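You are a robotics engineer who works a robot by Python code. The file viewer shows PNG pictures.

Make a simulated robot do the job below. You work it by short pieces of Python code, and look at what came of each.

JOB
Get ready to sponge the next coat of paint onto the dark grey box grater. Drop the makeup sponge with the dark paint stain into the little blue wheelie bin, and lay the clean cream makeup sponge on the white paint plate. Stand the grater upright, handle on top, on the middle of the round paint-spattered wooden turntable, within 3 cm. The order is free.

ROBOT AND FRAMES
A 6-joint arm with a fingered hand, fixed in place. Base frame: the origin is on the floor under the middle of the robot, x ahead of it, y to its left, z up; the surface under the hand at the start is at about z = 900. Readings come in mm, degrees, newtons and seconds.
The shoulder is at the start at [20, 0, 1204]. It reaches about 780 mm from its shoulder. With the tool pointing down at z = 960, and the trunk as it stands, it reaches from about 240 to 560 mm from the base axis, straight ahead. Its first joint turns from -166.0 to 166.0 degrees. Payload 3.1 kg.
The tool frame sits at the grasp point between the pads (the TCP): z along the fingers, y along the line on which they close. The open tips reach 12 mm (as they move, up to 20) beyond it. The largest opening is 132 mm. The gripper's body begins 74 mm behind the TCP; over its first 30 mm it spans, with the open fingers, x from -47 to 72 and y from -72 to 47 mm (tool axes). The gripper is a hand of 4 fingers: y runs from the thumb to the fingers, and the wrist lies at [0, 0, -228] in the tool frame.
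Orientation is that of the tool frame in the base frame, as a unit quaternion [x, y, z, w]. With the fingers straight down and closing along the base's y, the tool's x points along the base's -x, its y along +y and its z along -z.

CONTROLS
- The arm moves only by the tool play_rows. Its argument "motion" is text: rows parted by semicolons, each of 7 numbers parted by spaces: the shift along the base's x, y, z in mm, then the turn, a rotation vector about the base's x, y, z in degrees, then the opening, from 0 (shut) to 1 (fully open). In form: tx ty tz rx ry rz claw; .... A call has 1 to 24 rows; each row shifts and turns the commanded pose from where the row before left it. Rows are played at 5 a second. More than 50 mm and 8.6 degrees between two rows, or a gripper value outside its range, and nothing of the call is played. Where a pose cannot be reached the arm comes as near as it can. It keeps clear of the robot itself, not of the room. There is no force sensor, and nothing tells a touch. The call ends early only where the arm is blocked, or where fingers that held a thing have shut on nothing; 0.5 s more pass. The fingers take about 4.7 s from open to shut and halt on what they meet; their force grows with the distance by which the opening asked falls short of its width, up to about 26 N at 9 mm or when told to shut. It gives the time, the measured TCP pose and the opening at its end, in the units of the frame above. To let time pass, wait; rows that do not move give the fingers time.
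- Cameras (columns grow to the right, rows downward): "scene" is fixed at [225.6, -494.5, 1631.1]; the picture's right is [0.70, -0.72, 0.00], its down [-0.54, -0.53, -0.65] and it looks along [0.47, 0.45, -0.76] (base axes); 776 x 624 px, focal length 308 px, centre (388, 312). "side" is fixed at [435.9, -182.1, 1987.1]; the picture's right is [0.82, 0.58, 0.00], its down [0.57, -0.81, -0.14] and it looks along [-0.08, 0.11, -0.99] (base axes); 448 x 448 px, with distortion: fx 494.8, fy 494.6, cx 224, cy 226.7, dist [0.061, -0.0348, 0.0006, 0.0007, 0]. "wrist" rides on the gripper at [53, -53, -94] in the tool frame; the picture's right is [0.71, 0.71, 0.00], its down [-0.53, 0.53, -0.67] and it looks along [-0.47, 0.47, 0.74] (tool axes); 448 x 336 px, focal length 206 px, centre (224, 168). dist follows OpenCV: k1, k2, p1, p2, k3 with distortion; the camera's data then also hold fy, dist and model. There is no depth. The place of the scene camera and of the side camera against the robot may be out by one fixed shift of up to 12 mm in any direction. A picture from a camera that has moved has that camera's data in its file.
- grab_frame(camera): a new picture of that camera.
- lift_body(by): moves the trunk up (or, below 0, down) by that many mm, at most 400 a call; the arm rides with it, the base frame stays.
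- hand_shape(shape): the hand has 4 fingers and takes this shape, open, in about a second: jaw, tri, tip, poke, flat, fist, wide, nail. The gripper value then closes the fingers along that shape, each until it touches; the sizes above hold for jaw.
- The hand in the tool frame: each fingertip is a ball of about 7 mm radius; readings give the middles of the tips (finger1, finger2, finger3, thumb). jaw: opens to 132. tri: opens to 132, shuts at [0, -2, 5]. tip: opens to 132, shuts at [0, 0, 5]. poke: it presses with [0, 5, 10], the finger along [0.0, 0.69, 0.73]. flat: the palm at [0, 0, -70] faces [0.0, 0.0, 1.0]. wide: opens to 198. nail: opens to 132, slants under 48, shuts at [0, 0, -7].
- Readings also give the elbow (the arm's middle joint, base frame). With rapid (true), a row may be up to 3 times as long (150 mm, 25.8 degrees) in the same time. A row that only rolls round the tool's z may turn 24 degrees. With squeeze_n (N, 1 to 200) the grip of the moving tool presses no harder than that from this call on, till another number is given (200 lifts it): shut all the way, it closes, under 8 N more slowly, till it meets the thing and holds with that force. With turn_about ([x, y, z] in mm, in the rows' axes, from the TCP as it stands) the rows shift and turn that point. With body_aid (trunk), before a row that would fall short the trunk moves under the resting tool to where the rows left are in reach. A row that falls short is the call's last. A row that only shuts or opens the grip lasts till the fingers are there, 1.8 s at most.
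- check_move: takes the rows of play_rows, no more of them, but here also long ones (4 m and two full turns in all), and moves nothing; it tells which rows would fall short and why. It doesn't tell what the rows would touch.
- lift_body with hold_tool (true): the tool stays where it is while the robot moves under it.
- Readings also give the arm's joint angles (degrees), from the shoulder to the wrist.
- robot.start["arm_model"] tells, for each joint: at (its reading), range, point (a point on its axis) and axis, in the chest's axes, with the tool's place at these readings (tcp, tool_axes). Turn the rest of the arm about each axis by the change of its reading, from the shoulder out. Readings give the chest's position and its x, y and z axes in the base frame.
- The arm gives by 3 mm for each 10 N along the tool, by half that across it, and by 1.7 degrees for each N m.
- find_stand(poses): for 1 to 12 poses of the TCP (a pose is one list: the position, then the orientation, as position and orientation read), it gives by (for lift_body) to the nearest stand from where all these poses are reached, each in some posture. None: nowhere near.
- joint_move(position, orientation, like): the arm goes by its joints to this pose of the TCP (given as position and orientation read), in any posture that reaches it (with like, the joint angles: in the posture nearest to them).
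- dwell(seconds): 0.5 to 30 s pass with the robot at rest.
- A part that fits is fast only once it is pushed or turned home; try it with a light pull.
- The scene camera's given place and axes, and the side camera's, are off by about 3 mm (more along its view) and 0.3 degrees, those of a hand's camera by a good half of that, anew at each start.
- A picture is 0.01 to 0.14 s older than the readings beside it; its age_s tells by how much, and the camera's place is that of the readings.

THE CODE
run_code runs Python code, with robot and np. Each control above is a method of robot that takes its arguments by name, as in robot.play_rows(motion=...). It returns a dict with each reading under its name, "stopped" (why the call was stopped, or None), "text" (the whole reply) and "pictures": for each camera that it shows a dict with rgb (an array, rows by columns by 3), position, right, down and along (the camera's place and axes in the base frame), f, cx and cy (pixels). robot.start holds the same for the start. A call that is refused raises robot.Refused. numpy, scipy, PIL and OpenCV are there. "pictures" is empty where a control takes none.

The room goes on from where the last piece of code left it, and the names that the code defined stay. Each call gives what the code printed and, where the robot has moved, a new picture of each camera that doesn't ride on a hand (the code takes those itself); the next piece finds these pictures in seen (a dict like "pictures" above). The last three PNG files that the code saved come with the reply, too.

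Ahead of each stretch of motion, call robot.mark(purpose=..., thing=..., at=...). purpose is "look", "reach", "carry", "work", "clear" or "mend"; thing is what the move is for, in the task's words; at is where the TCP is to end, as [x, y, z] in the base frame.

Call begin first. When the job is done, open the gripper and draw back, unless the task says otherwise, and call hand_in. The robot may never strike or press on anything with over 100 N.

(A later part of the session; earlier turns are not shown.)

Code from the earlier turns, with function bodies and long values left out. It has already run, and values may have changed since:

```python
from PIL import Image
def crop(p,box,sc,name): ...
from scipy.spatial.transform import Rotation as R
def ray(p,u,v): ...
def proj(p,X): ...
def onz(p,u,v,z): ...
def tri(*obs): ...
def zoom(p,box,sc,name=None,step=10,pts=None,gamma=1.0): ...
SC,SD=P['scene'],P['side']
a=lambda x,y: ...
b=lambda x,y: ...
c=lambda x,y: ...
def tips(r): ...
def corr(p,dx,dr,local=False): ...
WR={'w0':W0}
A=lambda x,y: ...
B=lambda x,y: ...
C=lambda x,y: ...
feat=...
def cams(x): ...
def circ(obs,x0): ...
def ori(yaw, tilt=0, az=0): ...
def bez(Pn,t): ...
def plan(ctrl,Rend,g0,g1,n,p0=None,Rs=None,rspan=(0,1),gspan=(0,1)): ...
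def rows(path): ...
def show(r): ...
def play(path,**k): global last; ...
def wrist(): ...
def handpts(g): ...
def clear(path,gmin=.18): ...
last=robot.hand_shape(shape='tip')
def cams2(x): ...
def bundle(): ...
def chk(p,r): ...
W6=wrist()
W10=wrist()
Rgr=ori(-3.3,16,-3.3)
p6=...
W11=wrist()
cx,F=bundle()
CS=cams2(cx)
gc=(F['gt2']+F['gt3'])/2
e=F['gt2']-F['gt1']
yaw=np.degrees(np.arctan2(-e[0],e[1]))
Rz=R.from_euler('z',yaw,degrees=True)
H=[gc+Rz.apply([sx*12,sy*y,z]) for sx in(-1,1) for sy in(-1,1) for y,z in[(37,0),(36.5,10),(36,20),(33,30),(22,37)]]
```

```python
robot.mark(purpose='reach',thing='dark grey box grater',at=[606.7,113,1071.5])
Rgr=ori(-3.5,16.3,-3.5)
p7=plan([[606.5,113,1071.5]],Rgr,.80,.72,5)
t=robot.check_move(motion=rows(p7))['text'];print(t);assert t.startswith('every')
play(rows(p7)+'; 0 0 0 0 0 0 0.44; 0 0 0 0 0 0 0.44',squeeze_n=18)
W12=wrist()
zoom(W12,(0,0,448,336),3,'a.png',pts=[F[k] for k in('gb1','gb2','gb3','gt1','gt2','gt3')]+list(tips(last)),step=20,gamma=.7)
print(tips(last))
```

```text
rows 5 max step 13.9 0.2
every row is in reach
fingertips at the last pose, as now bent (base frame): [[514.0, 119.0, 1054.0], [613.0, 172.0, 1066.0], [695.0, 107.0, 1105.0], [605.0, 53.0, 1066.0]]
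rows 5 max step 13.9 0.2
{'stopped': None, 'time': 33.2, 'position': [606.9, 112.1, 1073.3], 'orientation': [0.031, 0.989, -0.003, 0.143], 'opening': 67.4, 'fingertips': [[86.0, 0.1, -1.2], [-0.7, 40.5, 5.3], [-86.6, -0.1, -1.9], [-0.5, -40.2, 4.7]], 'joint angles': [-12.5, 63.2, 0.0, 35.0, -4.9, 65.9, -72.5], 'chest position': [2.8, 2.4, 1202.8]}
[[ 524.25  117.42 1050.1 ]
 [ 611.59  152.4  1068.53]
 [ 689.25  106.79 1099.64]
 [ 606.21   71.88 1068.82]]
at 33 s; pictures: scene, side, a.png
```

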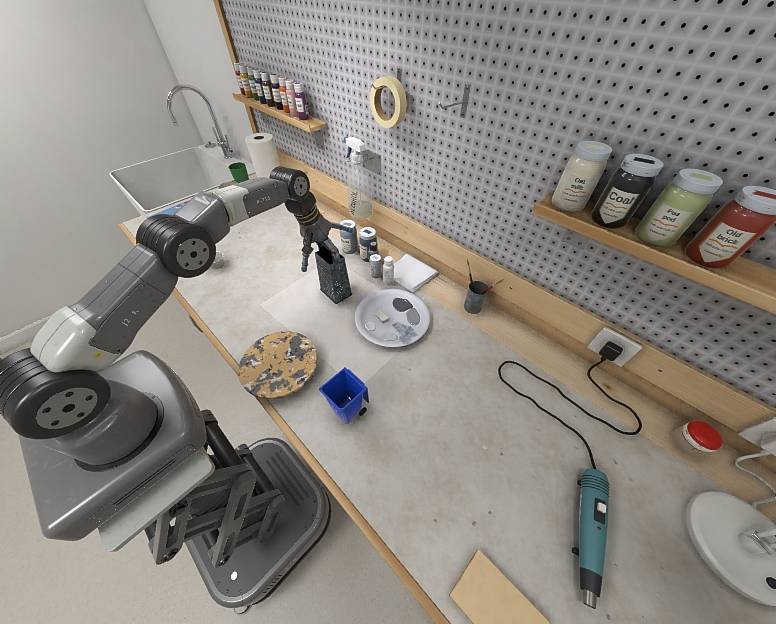

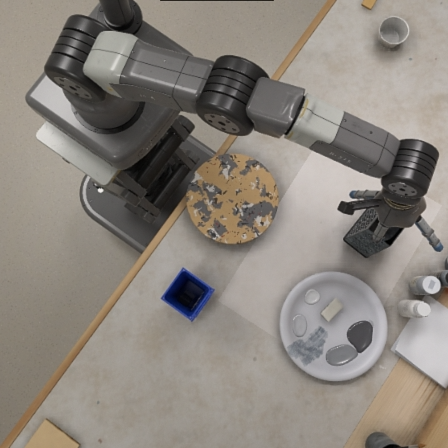

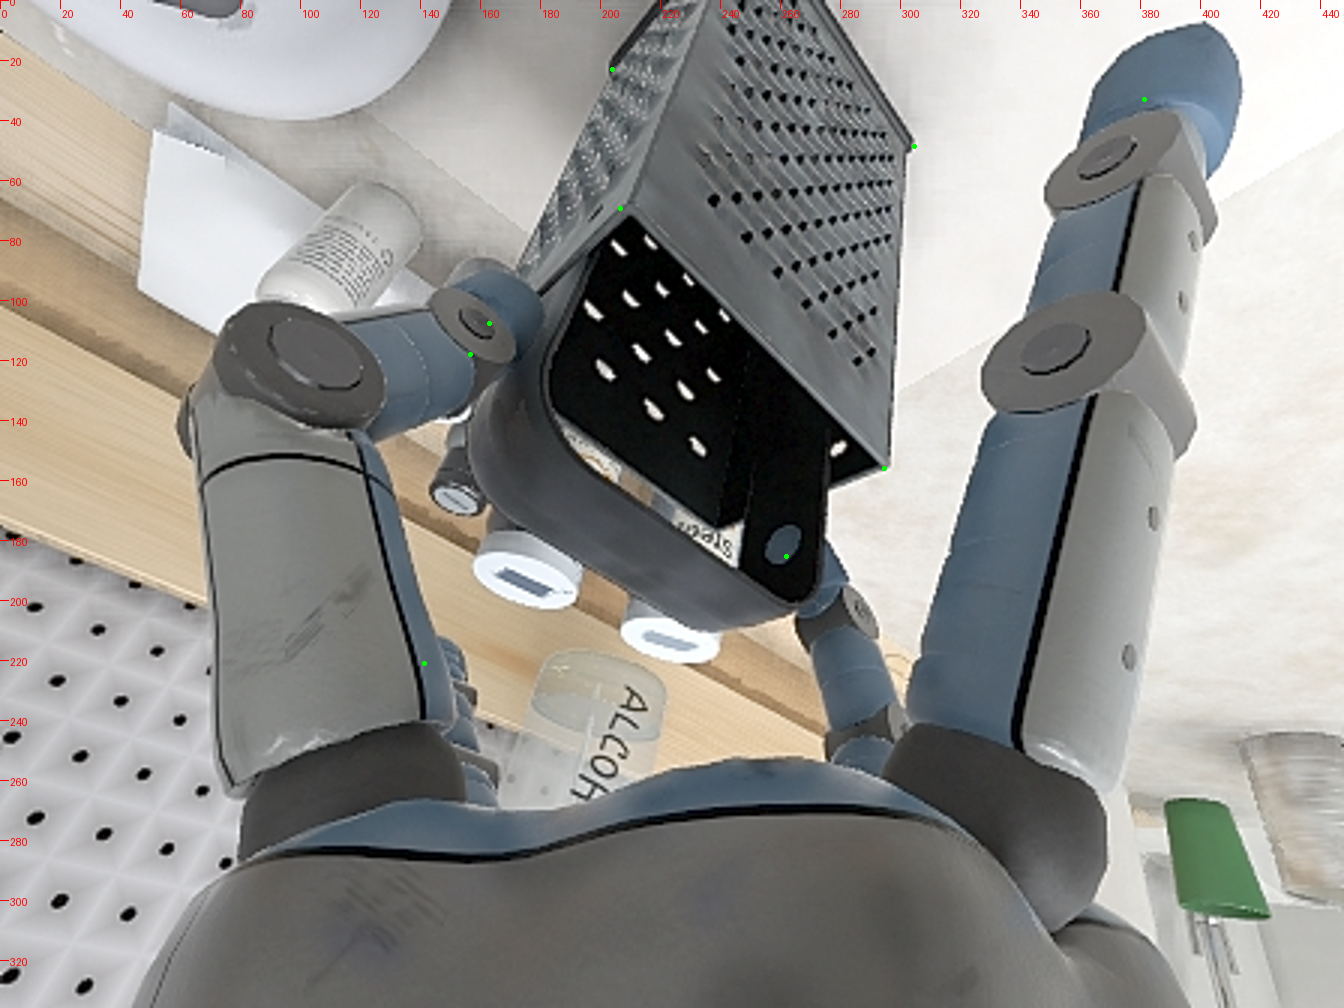

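```python
from scipy.ndimage import map_coordinates,gaussian_filter
def samp(p,X):
    uv=proj(p,X)-.5;g=gaussian_filter(p['rgb'].astype(float).mean(2),.6)
    ok=(uv[:,0]>1)&(uv[:,1]>1)&(uv[:,0]<g.shape[1]-2)&(uv[:,1]<g.shape[0]-2)
    return map_coordinates(g,[uv[:,1],uv[:,0]],order=1),ok
sc=dict(CS['sc'],rgb=seen['scene']['rgb']);sd=dict(CS['sd'],rgb=seen['side']['rgb'])
G=np.array([[326+x,y] for x in range(-90,91,2) for y in range(-90,91,2) if x*x+y*y<88**2],float)
for nm,p,q in[('sc-sd',sc,sd),('sc-w0',sc,CS['w0']),('sd-w0',sd,CS['w0'])]:
    o=[]
    for z in np.arange(918,945,.5):
        X=np.c_[G,np.full(len(G),z)];u,k1=samp(p,X);v,k2=samp(q,X);k=k1&k2
        o.append((np.corrcoef(u[k],v[k])[0,1],z))
    print(nm,max(o))
pgr=np.array(last['position']);Rh=R.from_quat(last['orientation'])
GC=np.array([F[k] for k in('gb1','gb2','gb3','gt1','gt2','gt3')]);GT=Rh.inv().apply(GC-pgr)
robot.mark(purpose='carry',thing='dark grey box grater',at=[325,-1,1103.5])
p8=plan([[596,111,1150],[470,58,1150],[325,-1,1175],[325,-1,1118]],Rh,.44,.44,16)
print([p[0].round() for p in p8])
t=robot.check_move(motion=rows(p8))['text'];print(t);assert t.startswith('every')
play(p8)
W13=wrist()
now=np.array(last['position'])+R.from_quat(last['orientation']).apply(GT)
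zoom(W13,(0,0,448,336),3,'a.png',pts=list(now),step=20,gamma=.7)
sc=dict(CS['sc'],rgb=robot.grab_frame(camera='scene')['pictures']['scene']['rgb'])
zoom(sc,(200,260,340,410),7,'b.png',pts=list(now),gamma=.8)
```

```text
sc-sd (np.float64(0.9810201400604788), np.float64(930.5))
sc-w0 (np.float64(0.965447734072805), np.float64(929.5))
sd-w0 (np.float64(0.9662166474099714), np.float64(931.5))
[array([ 607.,  112., 1073.]), array([ 606.,  112., 1077.]), array([ 603.,  111., 1087.]), array([ 594.,  108., 1102.]), array([ 575.,  101., 1118.]), array([ 551.,   91., 1130.]), array([ 525.,   81., 1138.]), array([ 499.,   70., 1144.]), array([ 472.,   59., 1149.]), array([ 445.,   48., 1151.]), array([ 418.,   37., 1153.]), array([ 392.,   26., 1152.]), array([ 365.,   15., 1149.]), array([ 342.,    6., 1142.]), array([ 329.,    1., 1132.]), array([ 325.,   -1., 1122.]), array([ 325.,   -1., 1118.])]
rows 16 max step 29.0 0
every row is in reach
fingertips at the last pose, as now bent (base frame): [[243.0, 5.0, 1093.0], [329.0, 41.0, 1112.0], [407.0, -5.0, 1143.0], [324.0, -40.0, 1112.0]]
rows 16 max step 29.0 0
{'stopped': None, 'time': 37.2, 'position': [324.5, 0.2, 1116.4], 'orientation': [0.031, 0.989, -0.003, 0.143], 'opening': 67.5, 'fingertips': [[75.9, -0.3, 4.1], [-0.7, 40.5, 5.3], [-75.2, 0.7, 4.4], [-0.5, -40.2, 4.7]], 'joint angles': [-0.7, -5.2, 0.0, 134.3, -2.0, 34.5, -84.2], 'chest position': [0.9, 0.6, 1202.4]}
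at 37 s; pictures: scene, side, a.png, b.png
```

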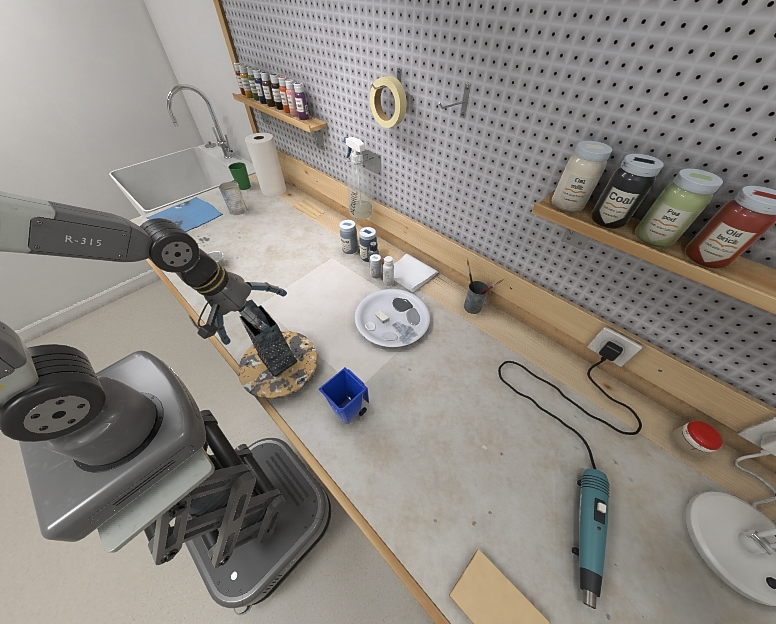

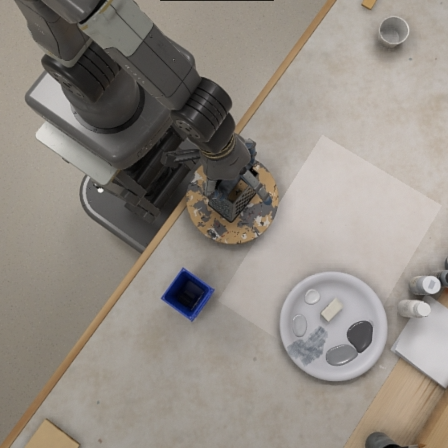

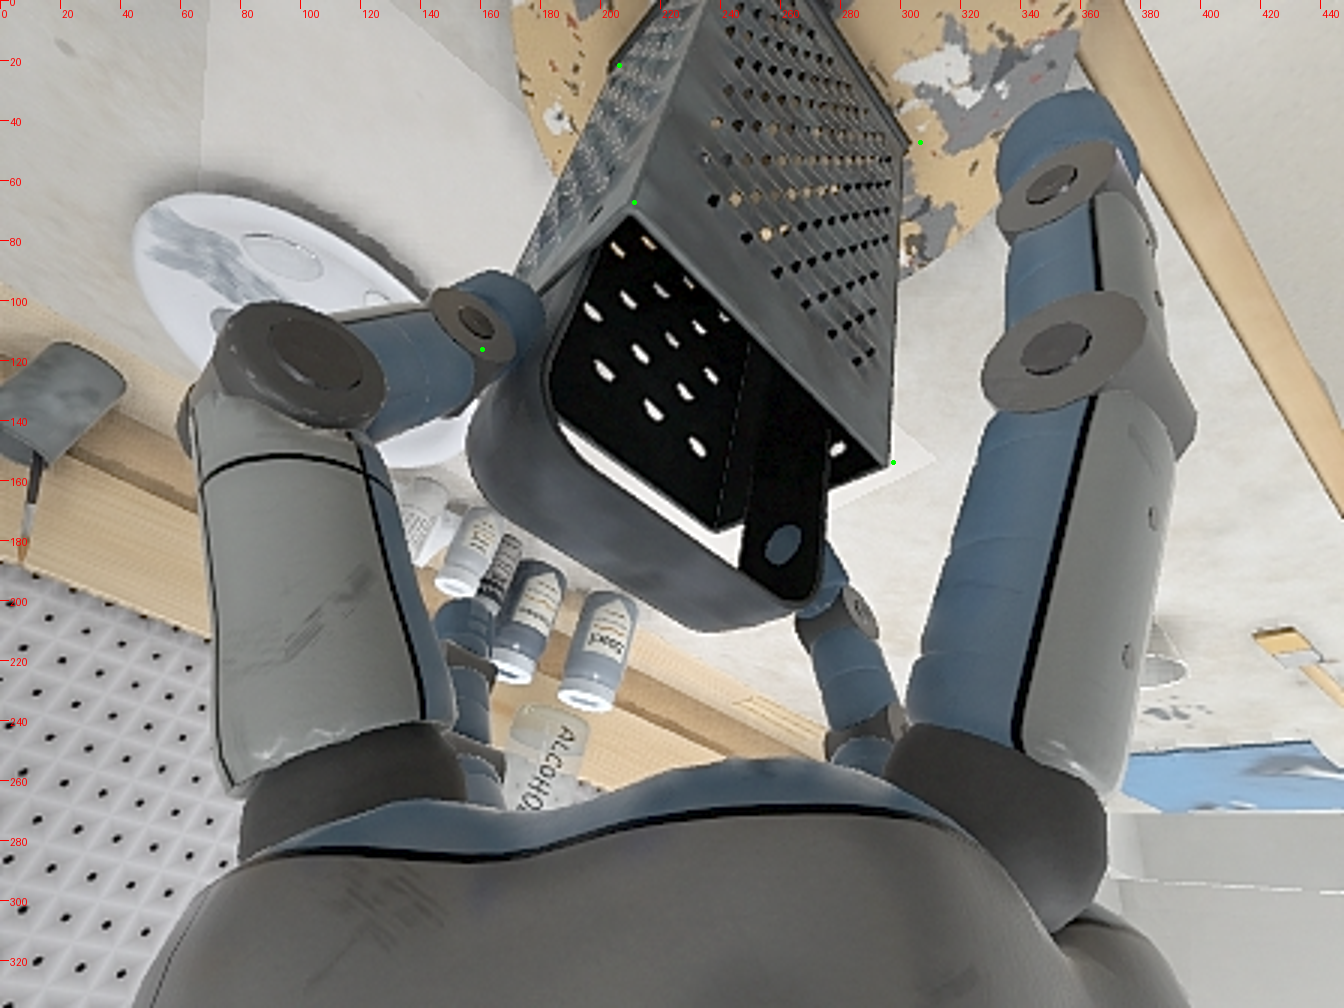

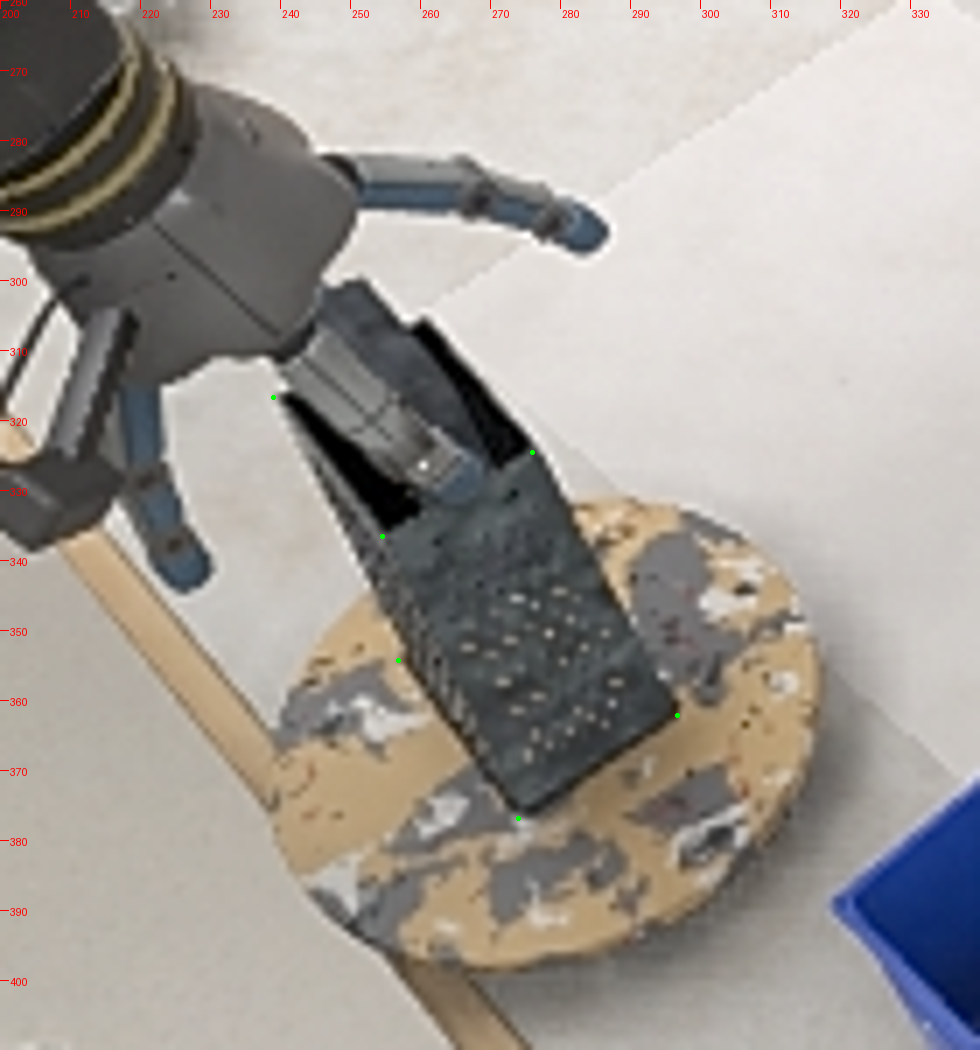

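```python
robot.mark(purpose='carry',thing='dark grey box grater',at=[325,0,1102])
play('0 0 -5 0 0 0 0.44; 0 0 -5 0 0 0 0.44; 0 0 -3 0 0 0 0.44; 0 0 -1.8 0 0 0 0.44')
robot.mark(purpose='clear',thing='dark grey box grater',at=[325,0,1102])
play('0 0 0 0 0 0 0.80')
W14=wrist()
zoom(W14,(0,0,448,336),3,'a.png',step=20,gamma=.7)
```

```text
{'stopped': None, 'time': 38.3, 'position': [325.7, 0.4, 1101.3], 'orientation': [0.031, 0.989, -0.003, 0.143], 'opening': 67.5, 'fingertips': [[75.9, -0.3, 4.1], [-0.7, 40.5, 5.3], [-75.2, 0.7, 4.4], [-0.5, -40.2, 4.7]], 'joint angles': [-0.6, -3.2, 0.0, 135.8, -2.1, 30.8, -84.0], 'chest position': [0.9, 0.6, 1202.4]}
{'stopped': None, 'time': 39.8, 'position': [325.7, 0.4, 1101.8], 'orientation': [0.031, 0.989, -0.003, 0.143], 'opening': 106.1, 'fingertips': [[94.7, 0.1, -7.8], [0.4, 58.8, 6.3], [-95.4, -0.3, -8.8], [-0.2, -59.6, 4.2]], 'joint angles': [-0.6, -3.2, 0.0, 135.8, -2.2, 30.9, -84.0], 'chest position': [0.8, 0.6, 1202.4]}
at 40 s; pictures: scene, side, a.png
```

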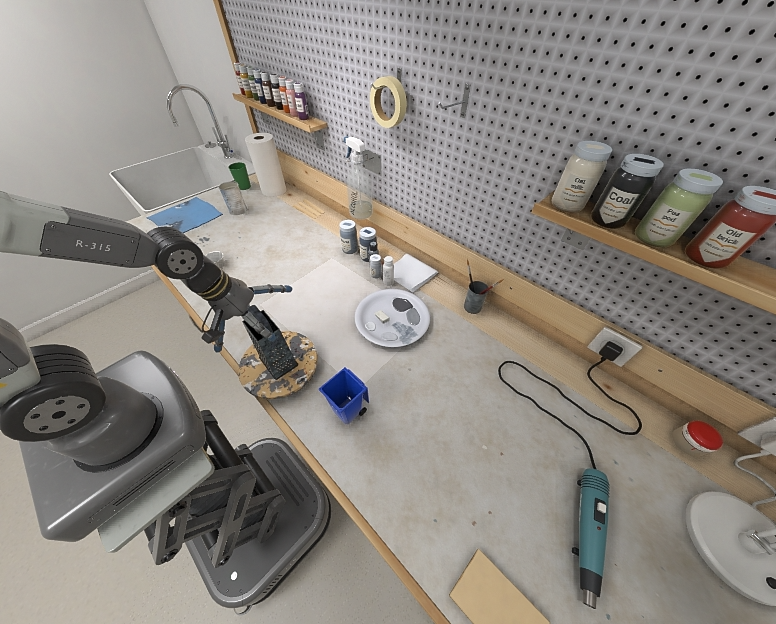

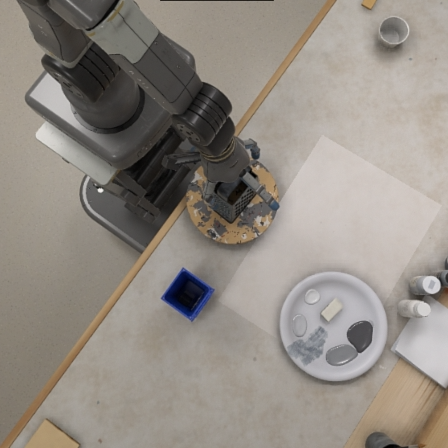

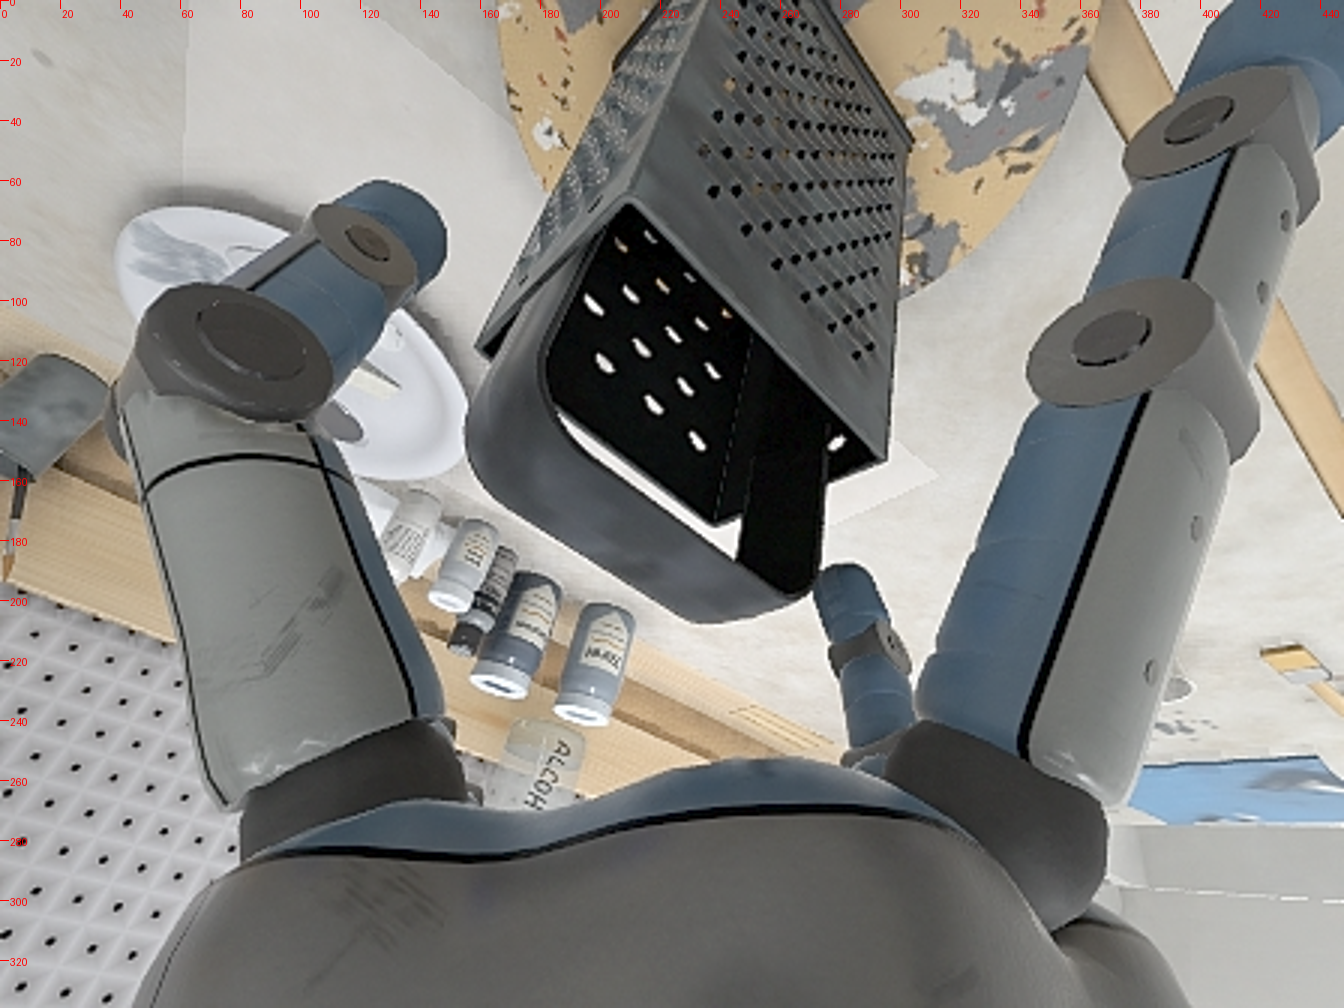

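```python
robot.mark(purpose='clear',thing='dark grey box grater',at=[335,55,1265])
p9=plan([[315,0,1200],[320,15,1245],[335,55,1265]],ori(-3.5,8,-3.5),.80,1,9,rspan=(.25,1),gspan=(0,.6))
t=robot.check_move(motion=rows(p9))['text'];print(t);assert t.startswith('every')
play(p9)
sc=dict(CS['sc'],rgb=robot.grab_frame(camera='scene')['pictures']['scene']['rgb'])
sd=dict(CS['sd'],rgb=robot.grab_frame(camera='side')['pictures']['side']['rgb'])
ideal=GC-[608.3,113.3,900.7]+[326.4,-.2,930.5]
marks=list(ideal)+[F[k] for k in('b1','b2','b3','b4','wp','dg')]
zoom(sc,(220,270,450,435),6,'a.png',pts=marks,step=20)
zoom(sd,(150,135,400,395),5,'b.png',pts=marks,step=20,gamma=.7)
d=np.abs(sc['rgb'].astype(int)-SC['rgb']).max(2);Image.fromarray(np.clip(d*4,0,255).astype(np.uint8)).save('c.png')
```

```text
rows 9 max step 27.0 1.7
every row is in reach
fingertips at the last pose, as now bent (base frame): [[239.0, 60.0, 1260.0], [339.0, 113.0, 1259.0], [427.0, 49.0, 1287.0], [332.0, -6.0, 1260.0]]
rows 9 max step 27.0 1.7
{'stopped': None, 'time': 42.0, 'position': [335.9, 54.7, 1264.8], 'orientation': [0.03, 0.997, -0.002, 0.072], 'opening': 132.1, 'fingertips': [[94.7, 0.1, -7.8], [0.1, 73.5, 4.5], [-96.4, -0.2, -9.0], [-0.2, -72.4, 5.2]], 'joint angles': [-11.3, -3.9, 0.0, 98.6, -2.2, 77.4, -75.0], 'chest position': [0.9, 0.7, 1202.4]}
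at 42 s; pictures: scene, side, a.png, b.png, c.png
```

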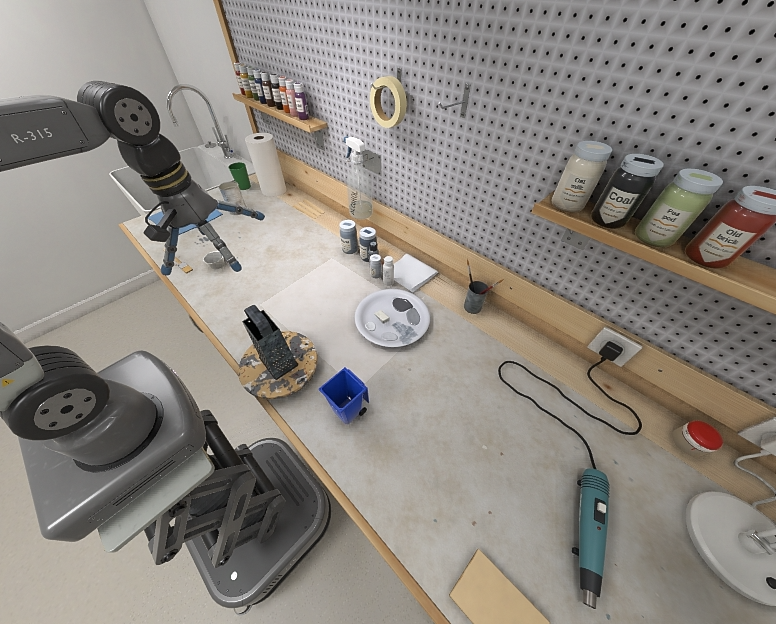

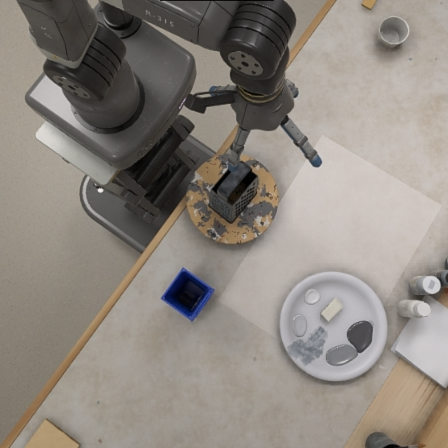

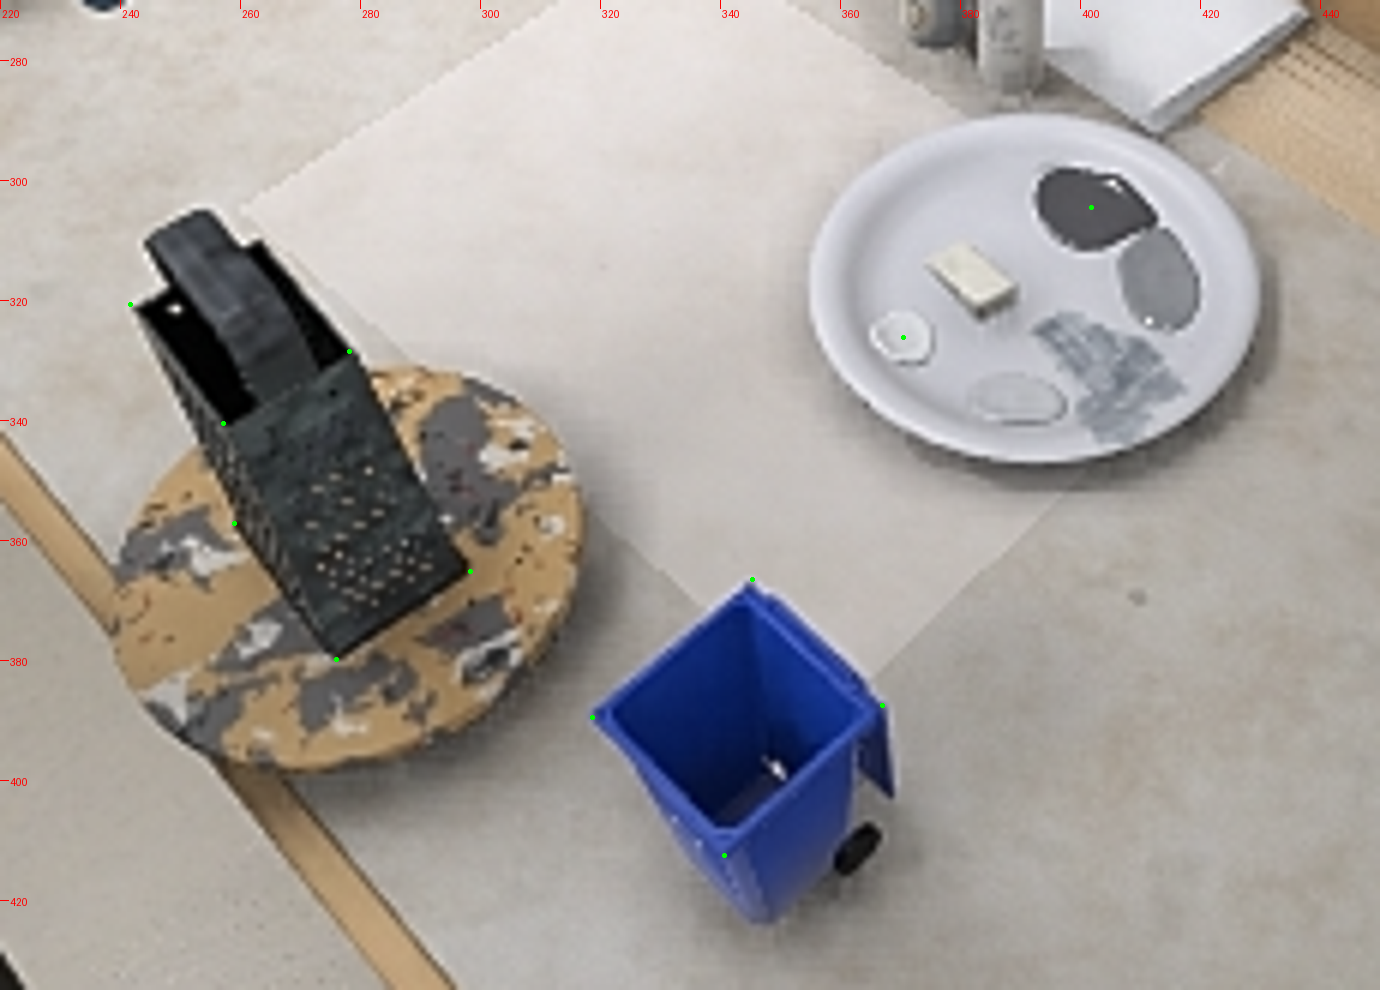

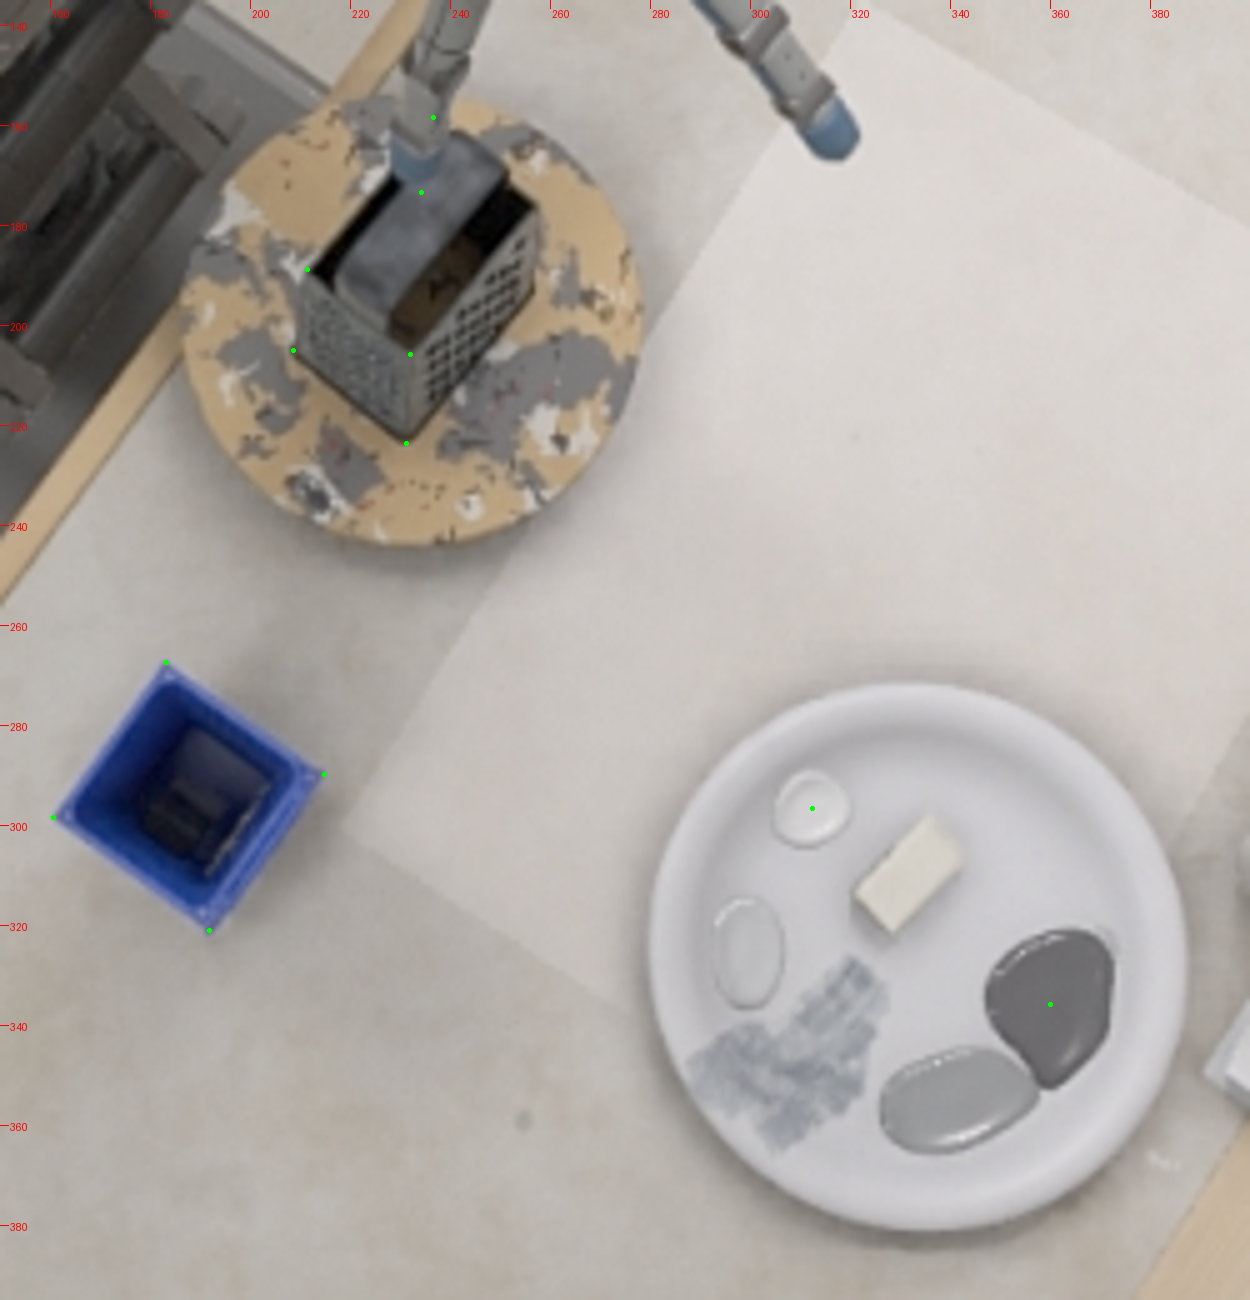

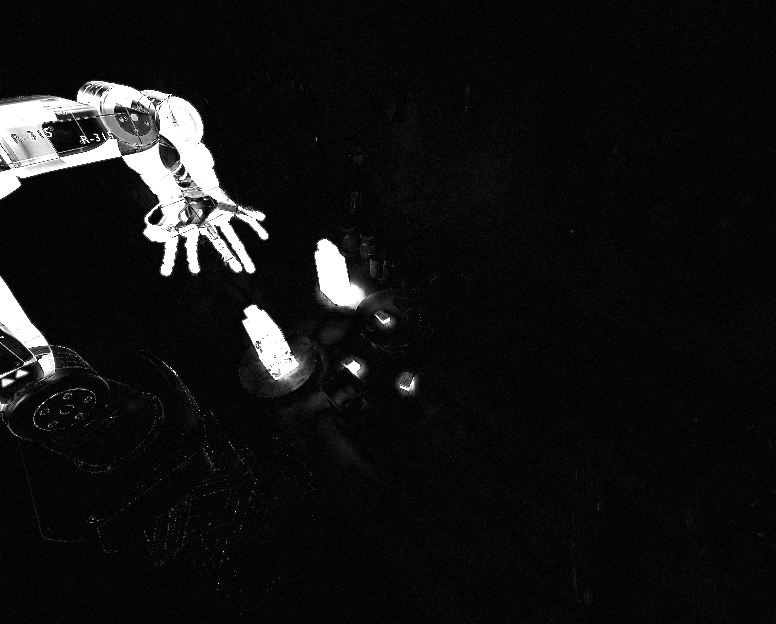

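Request:
hand_in()

```text
Handed in.
```

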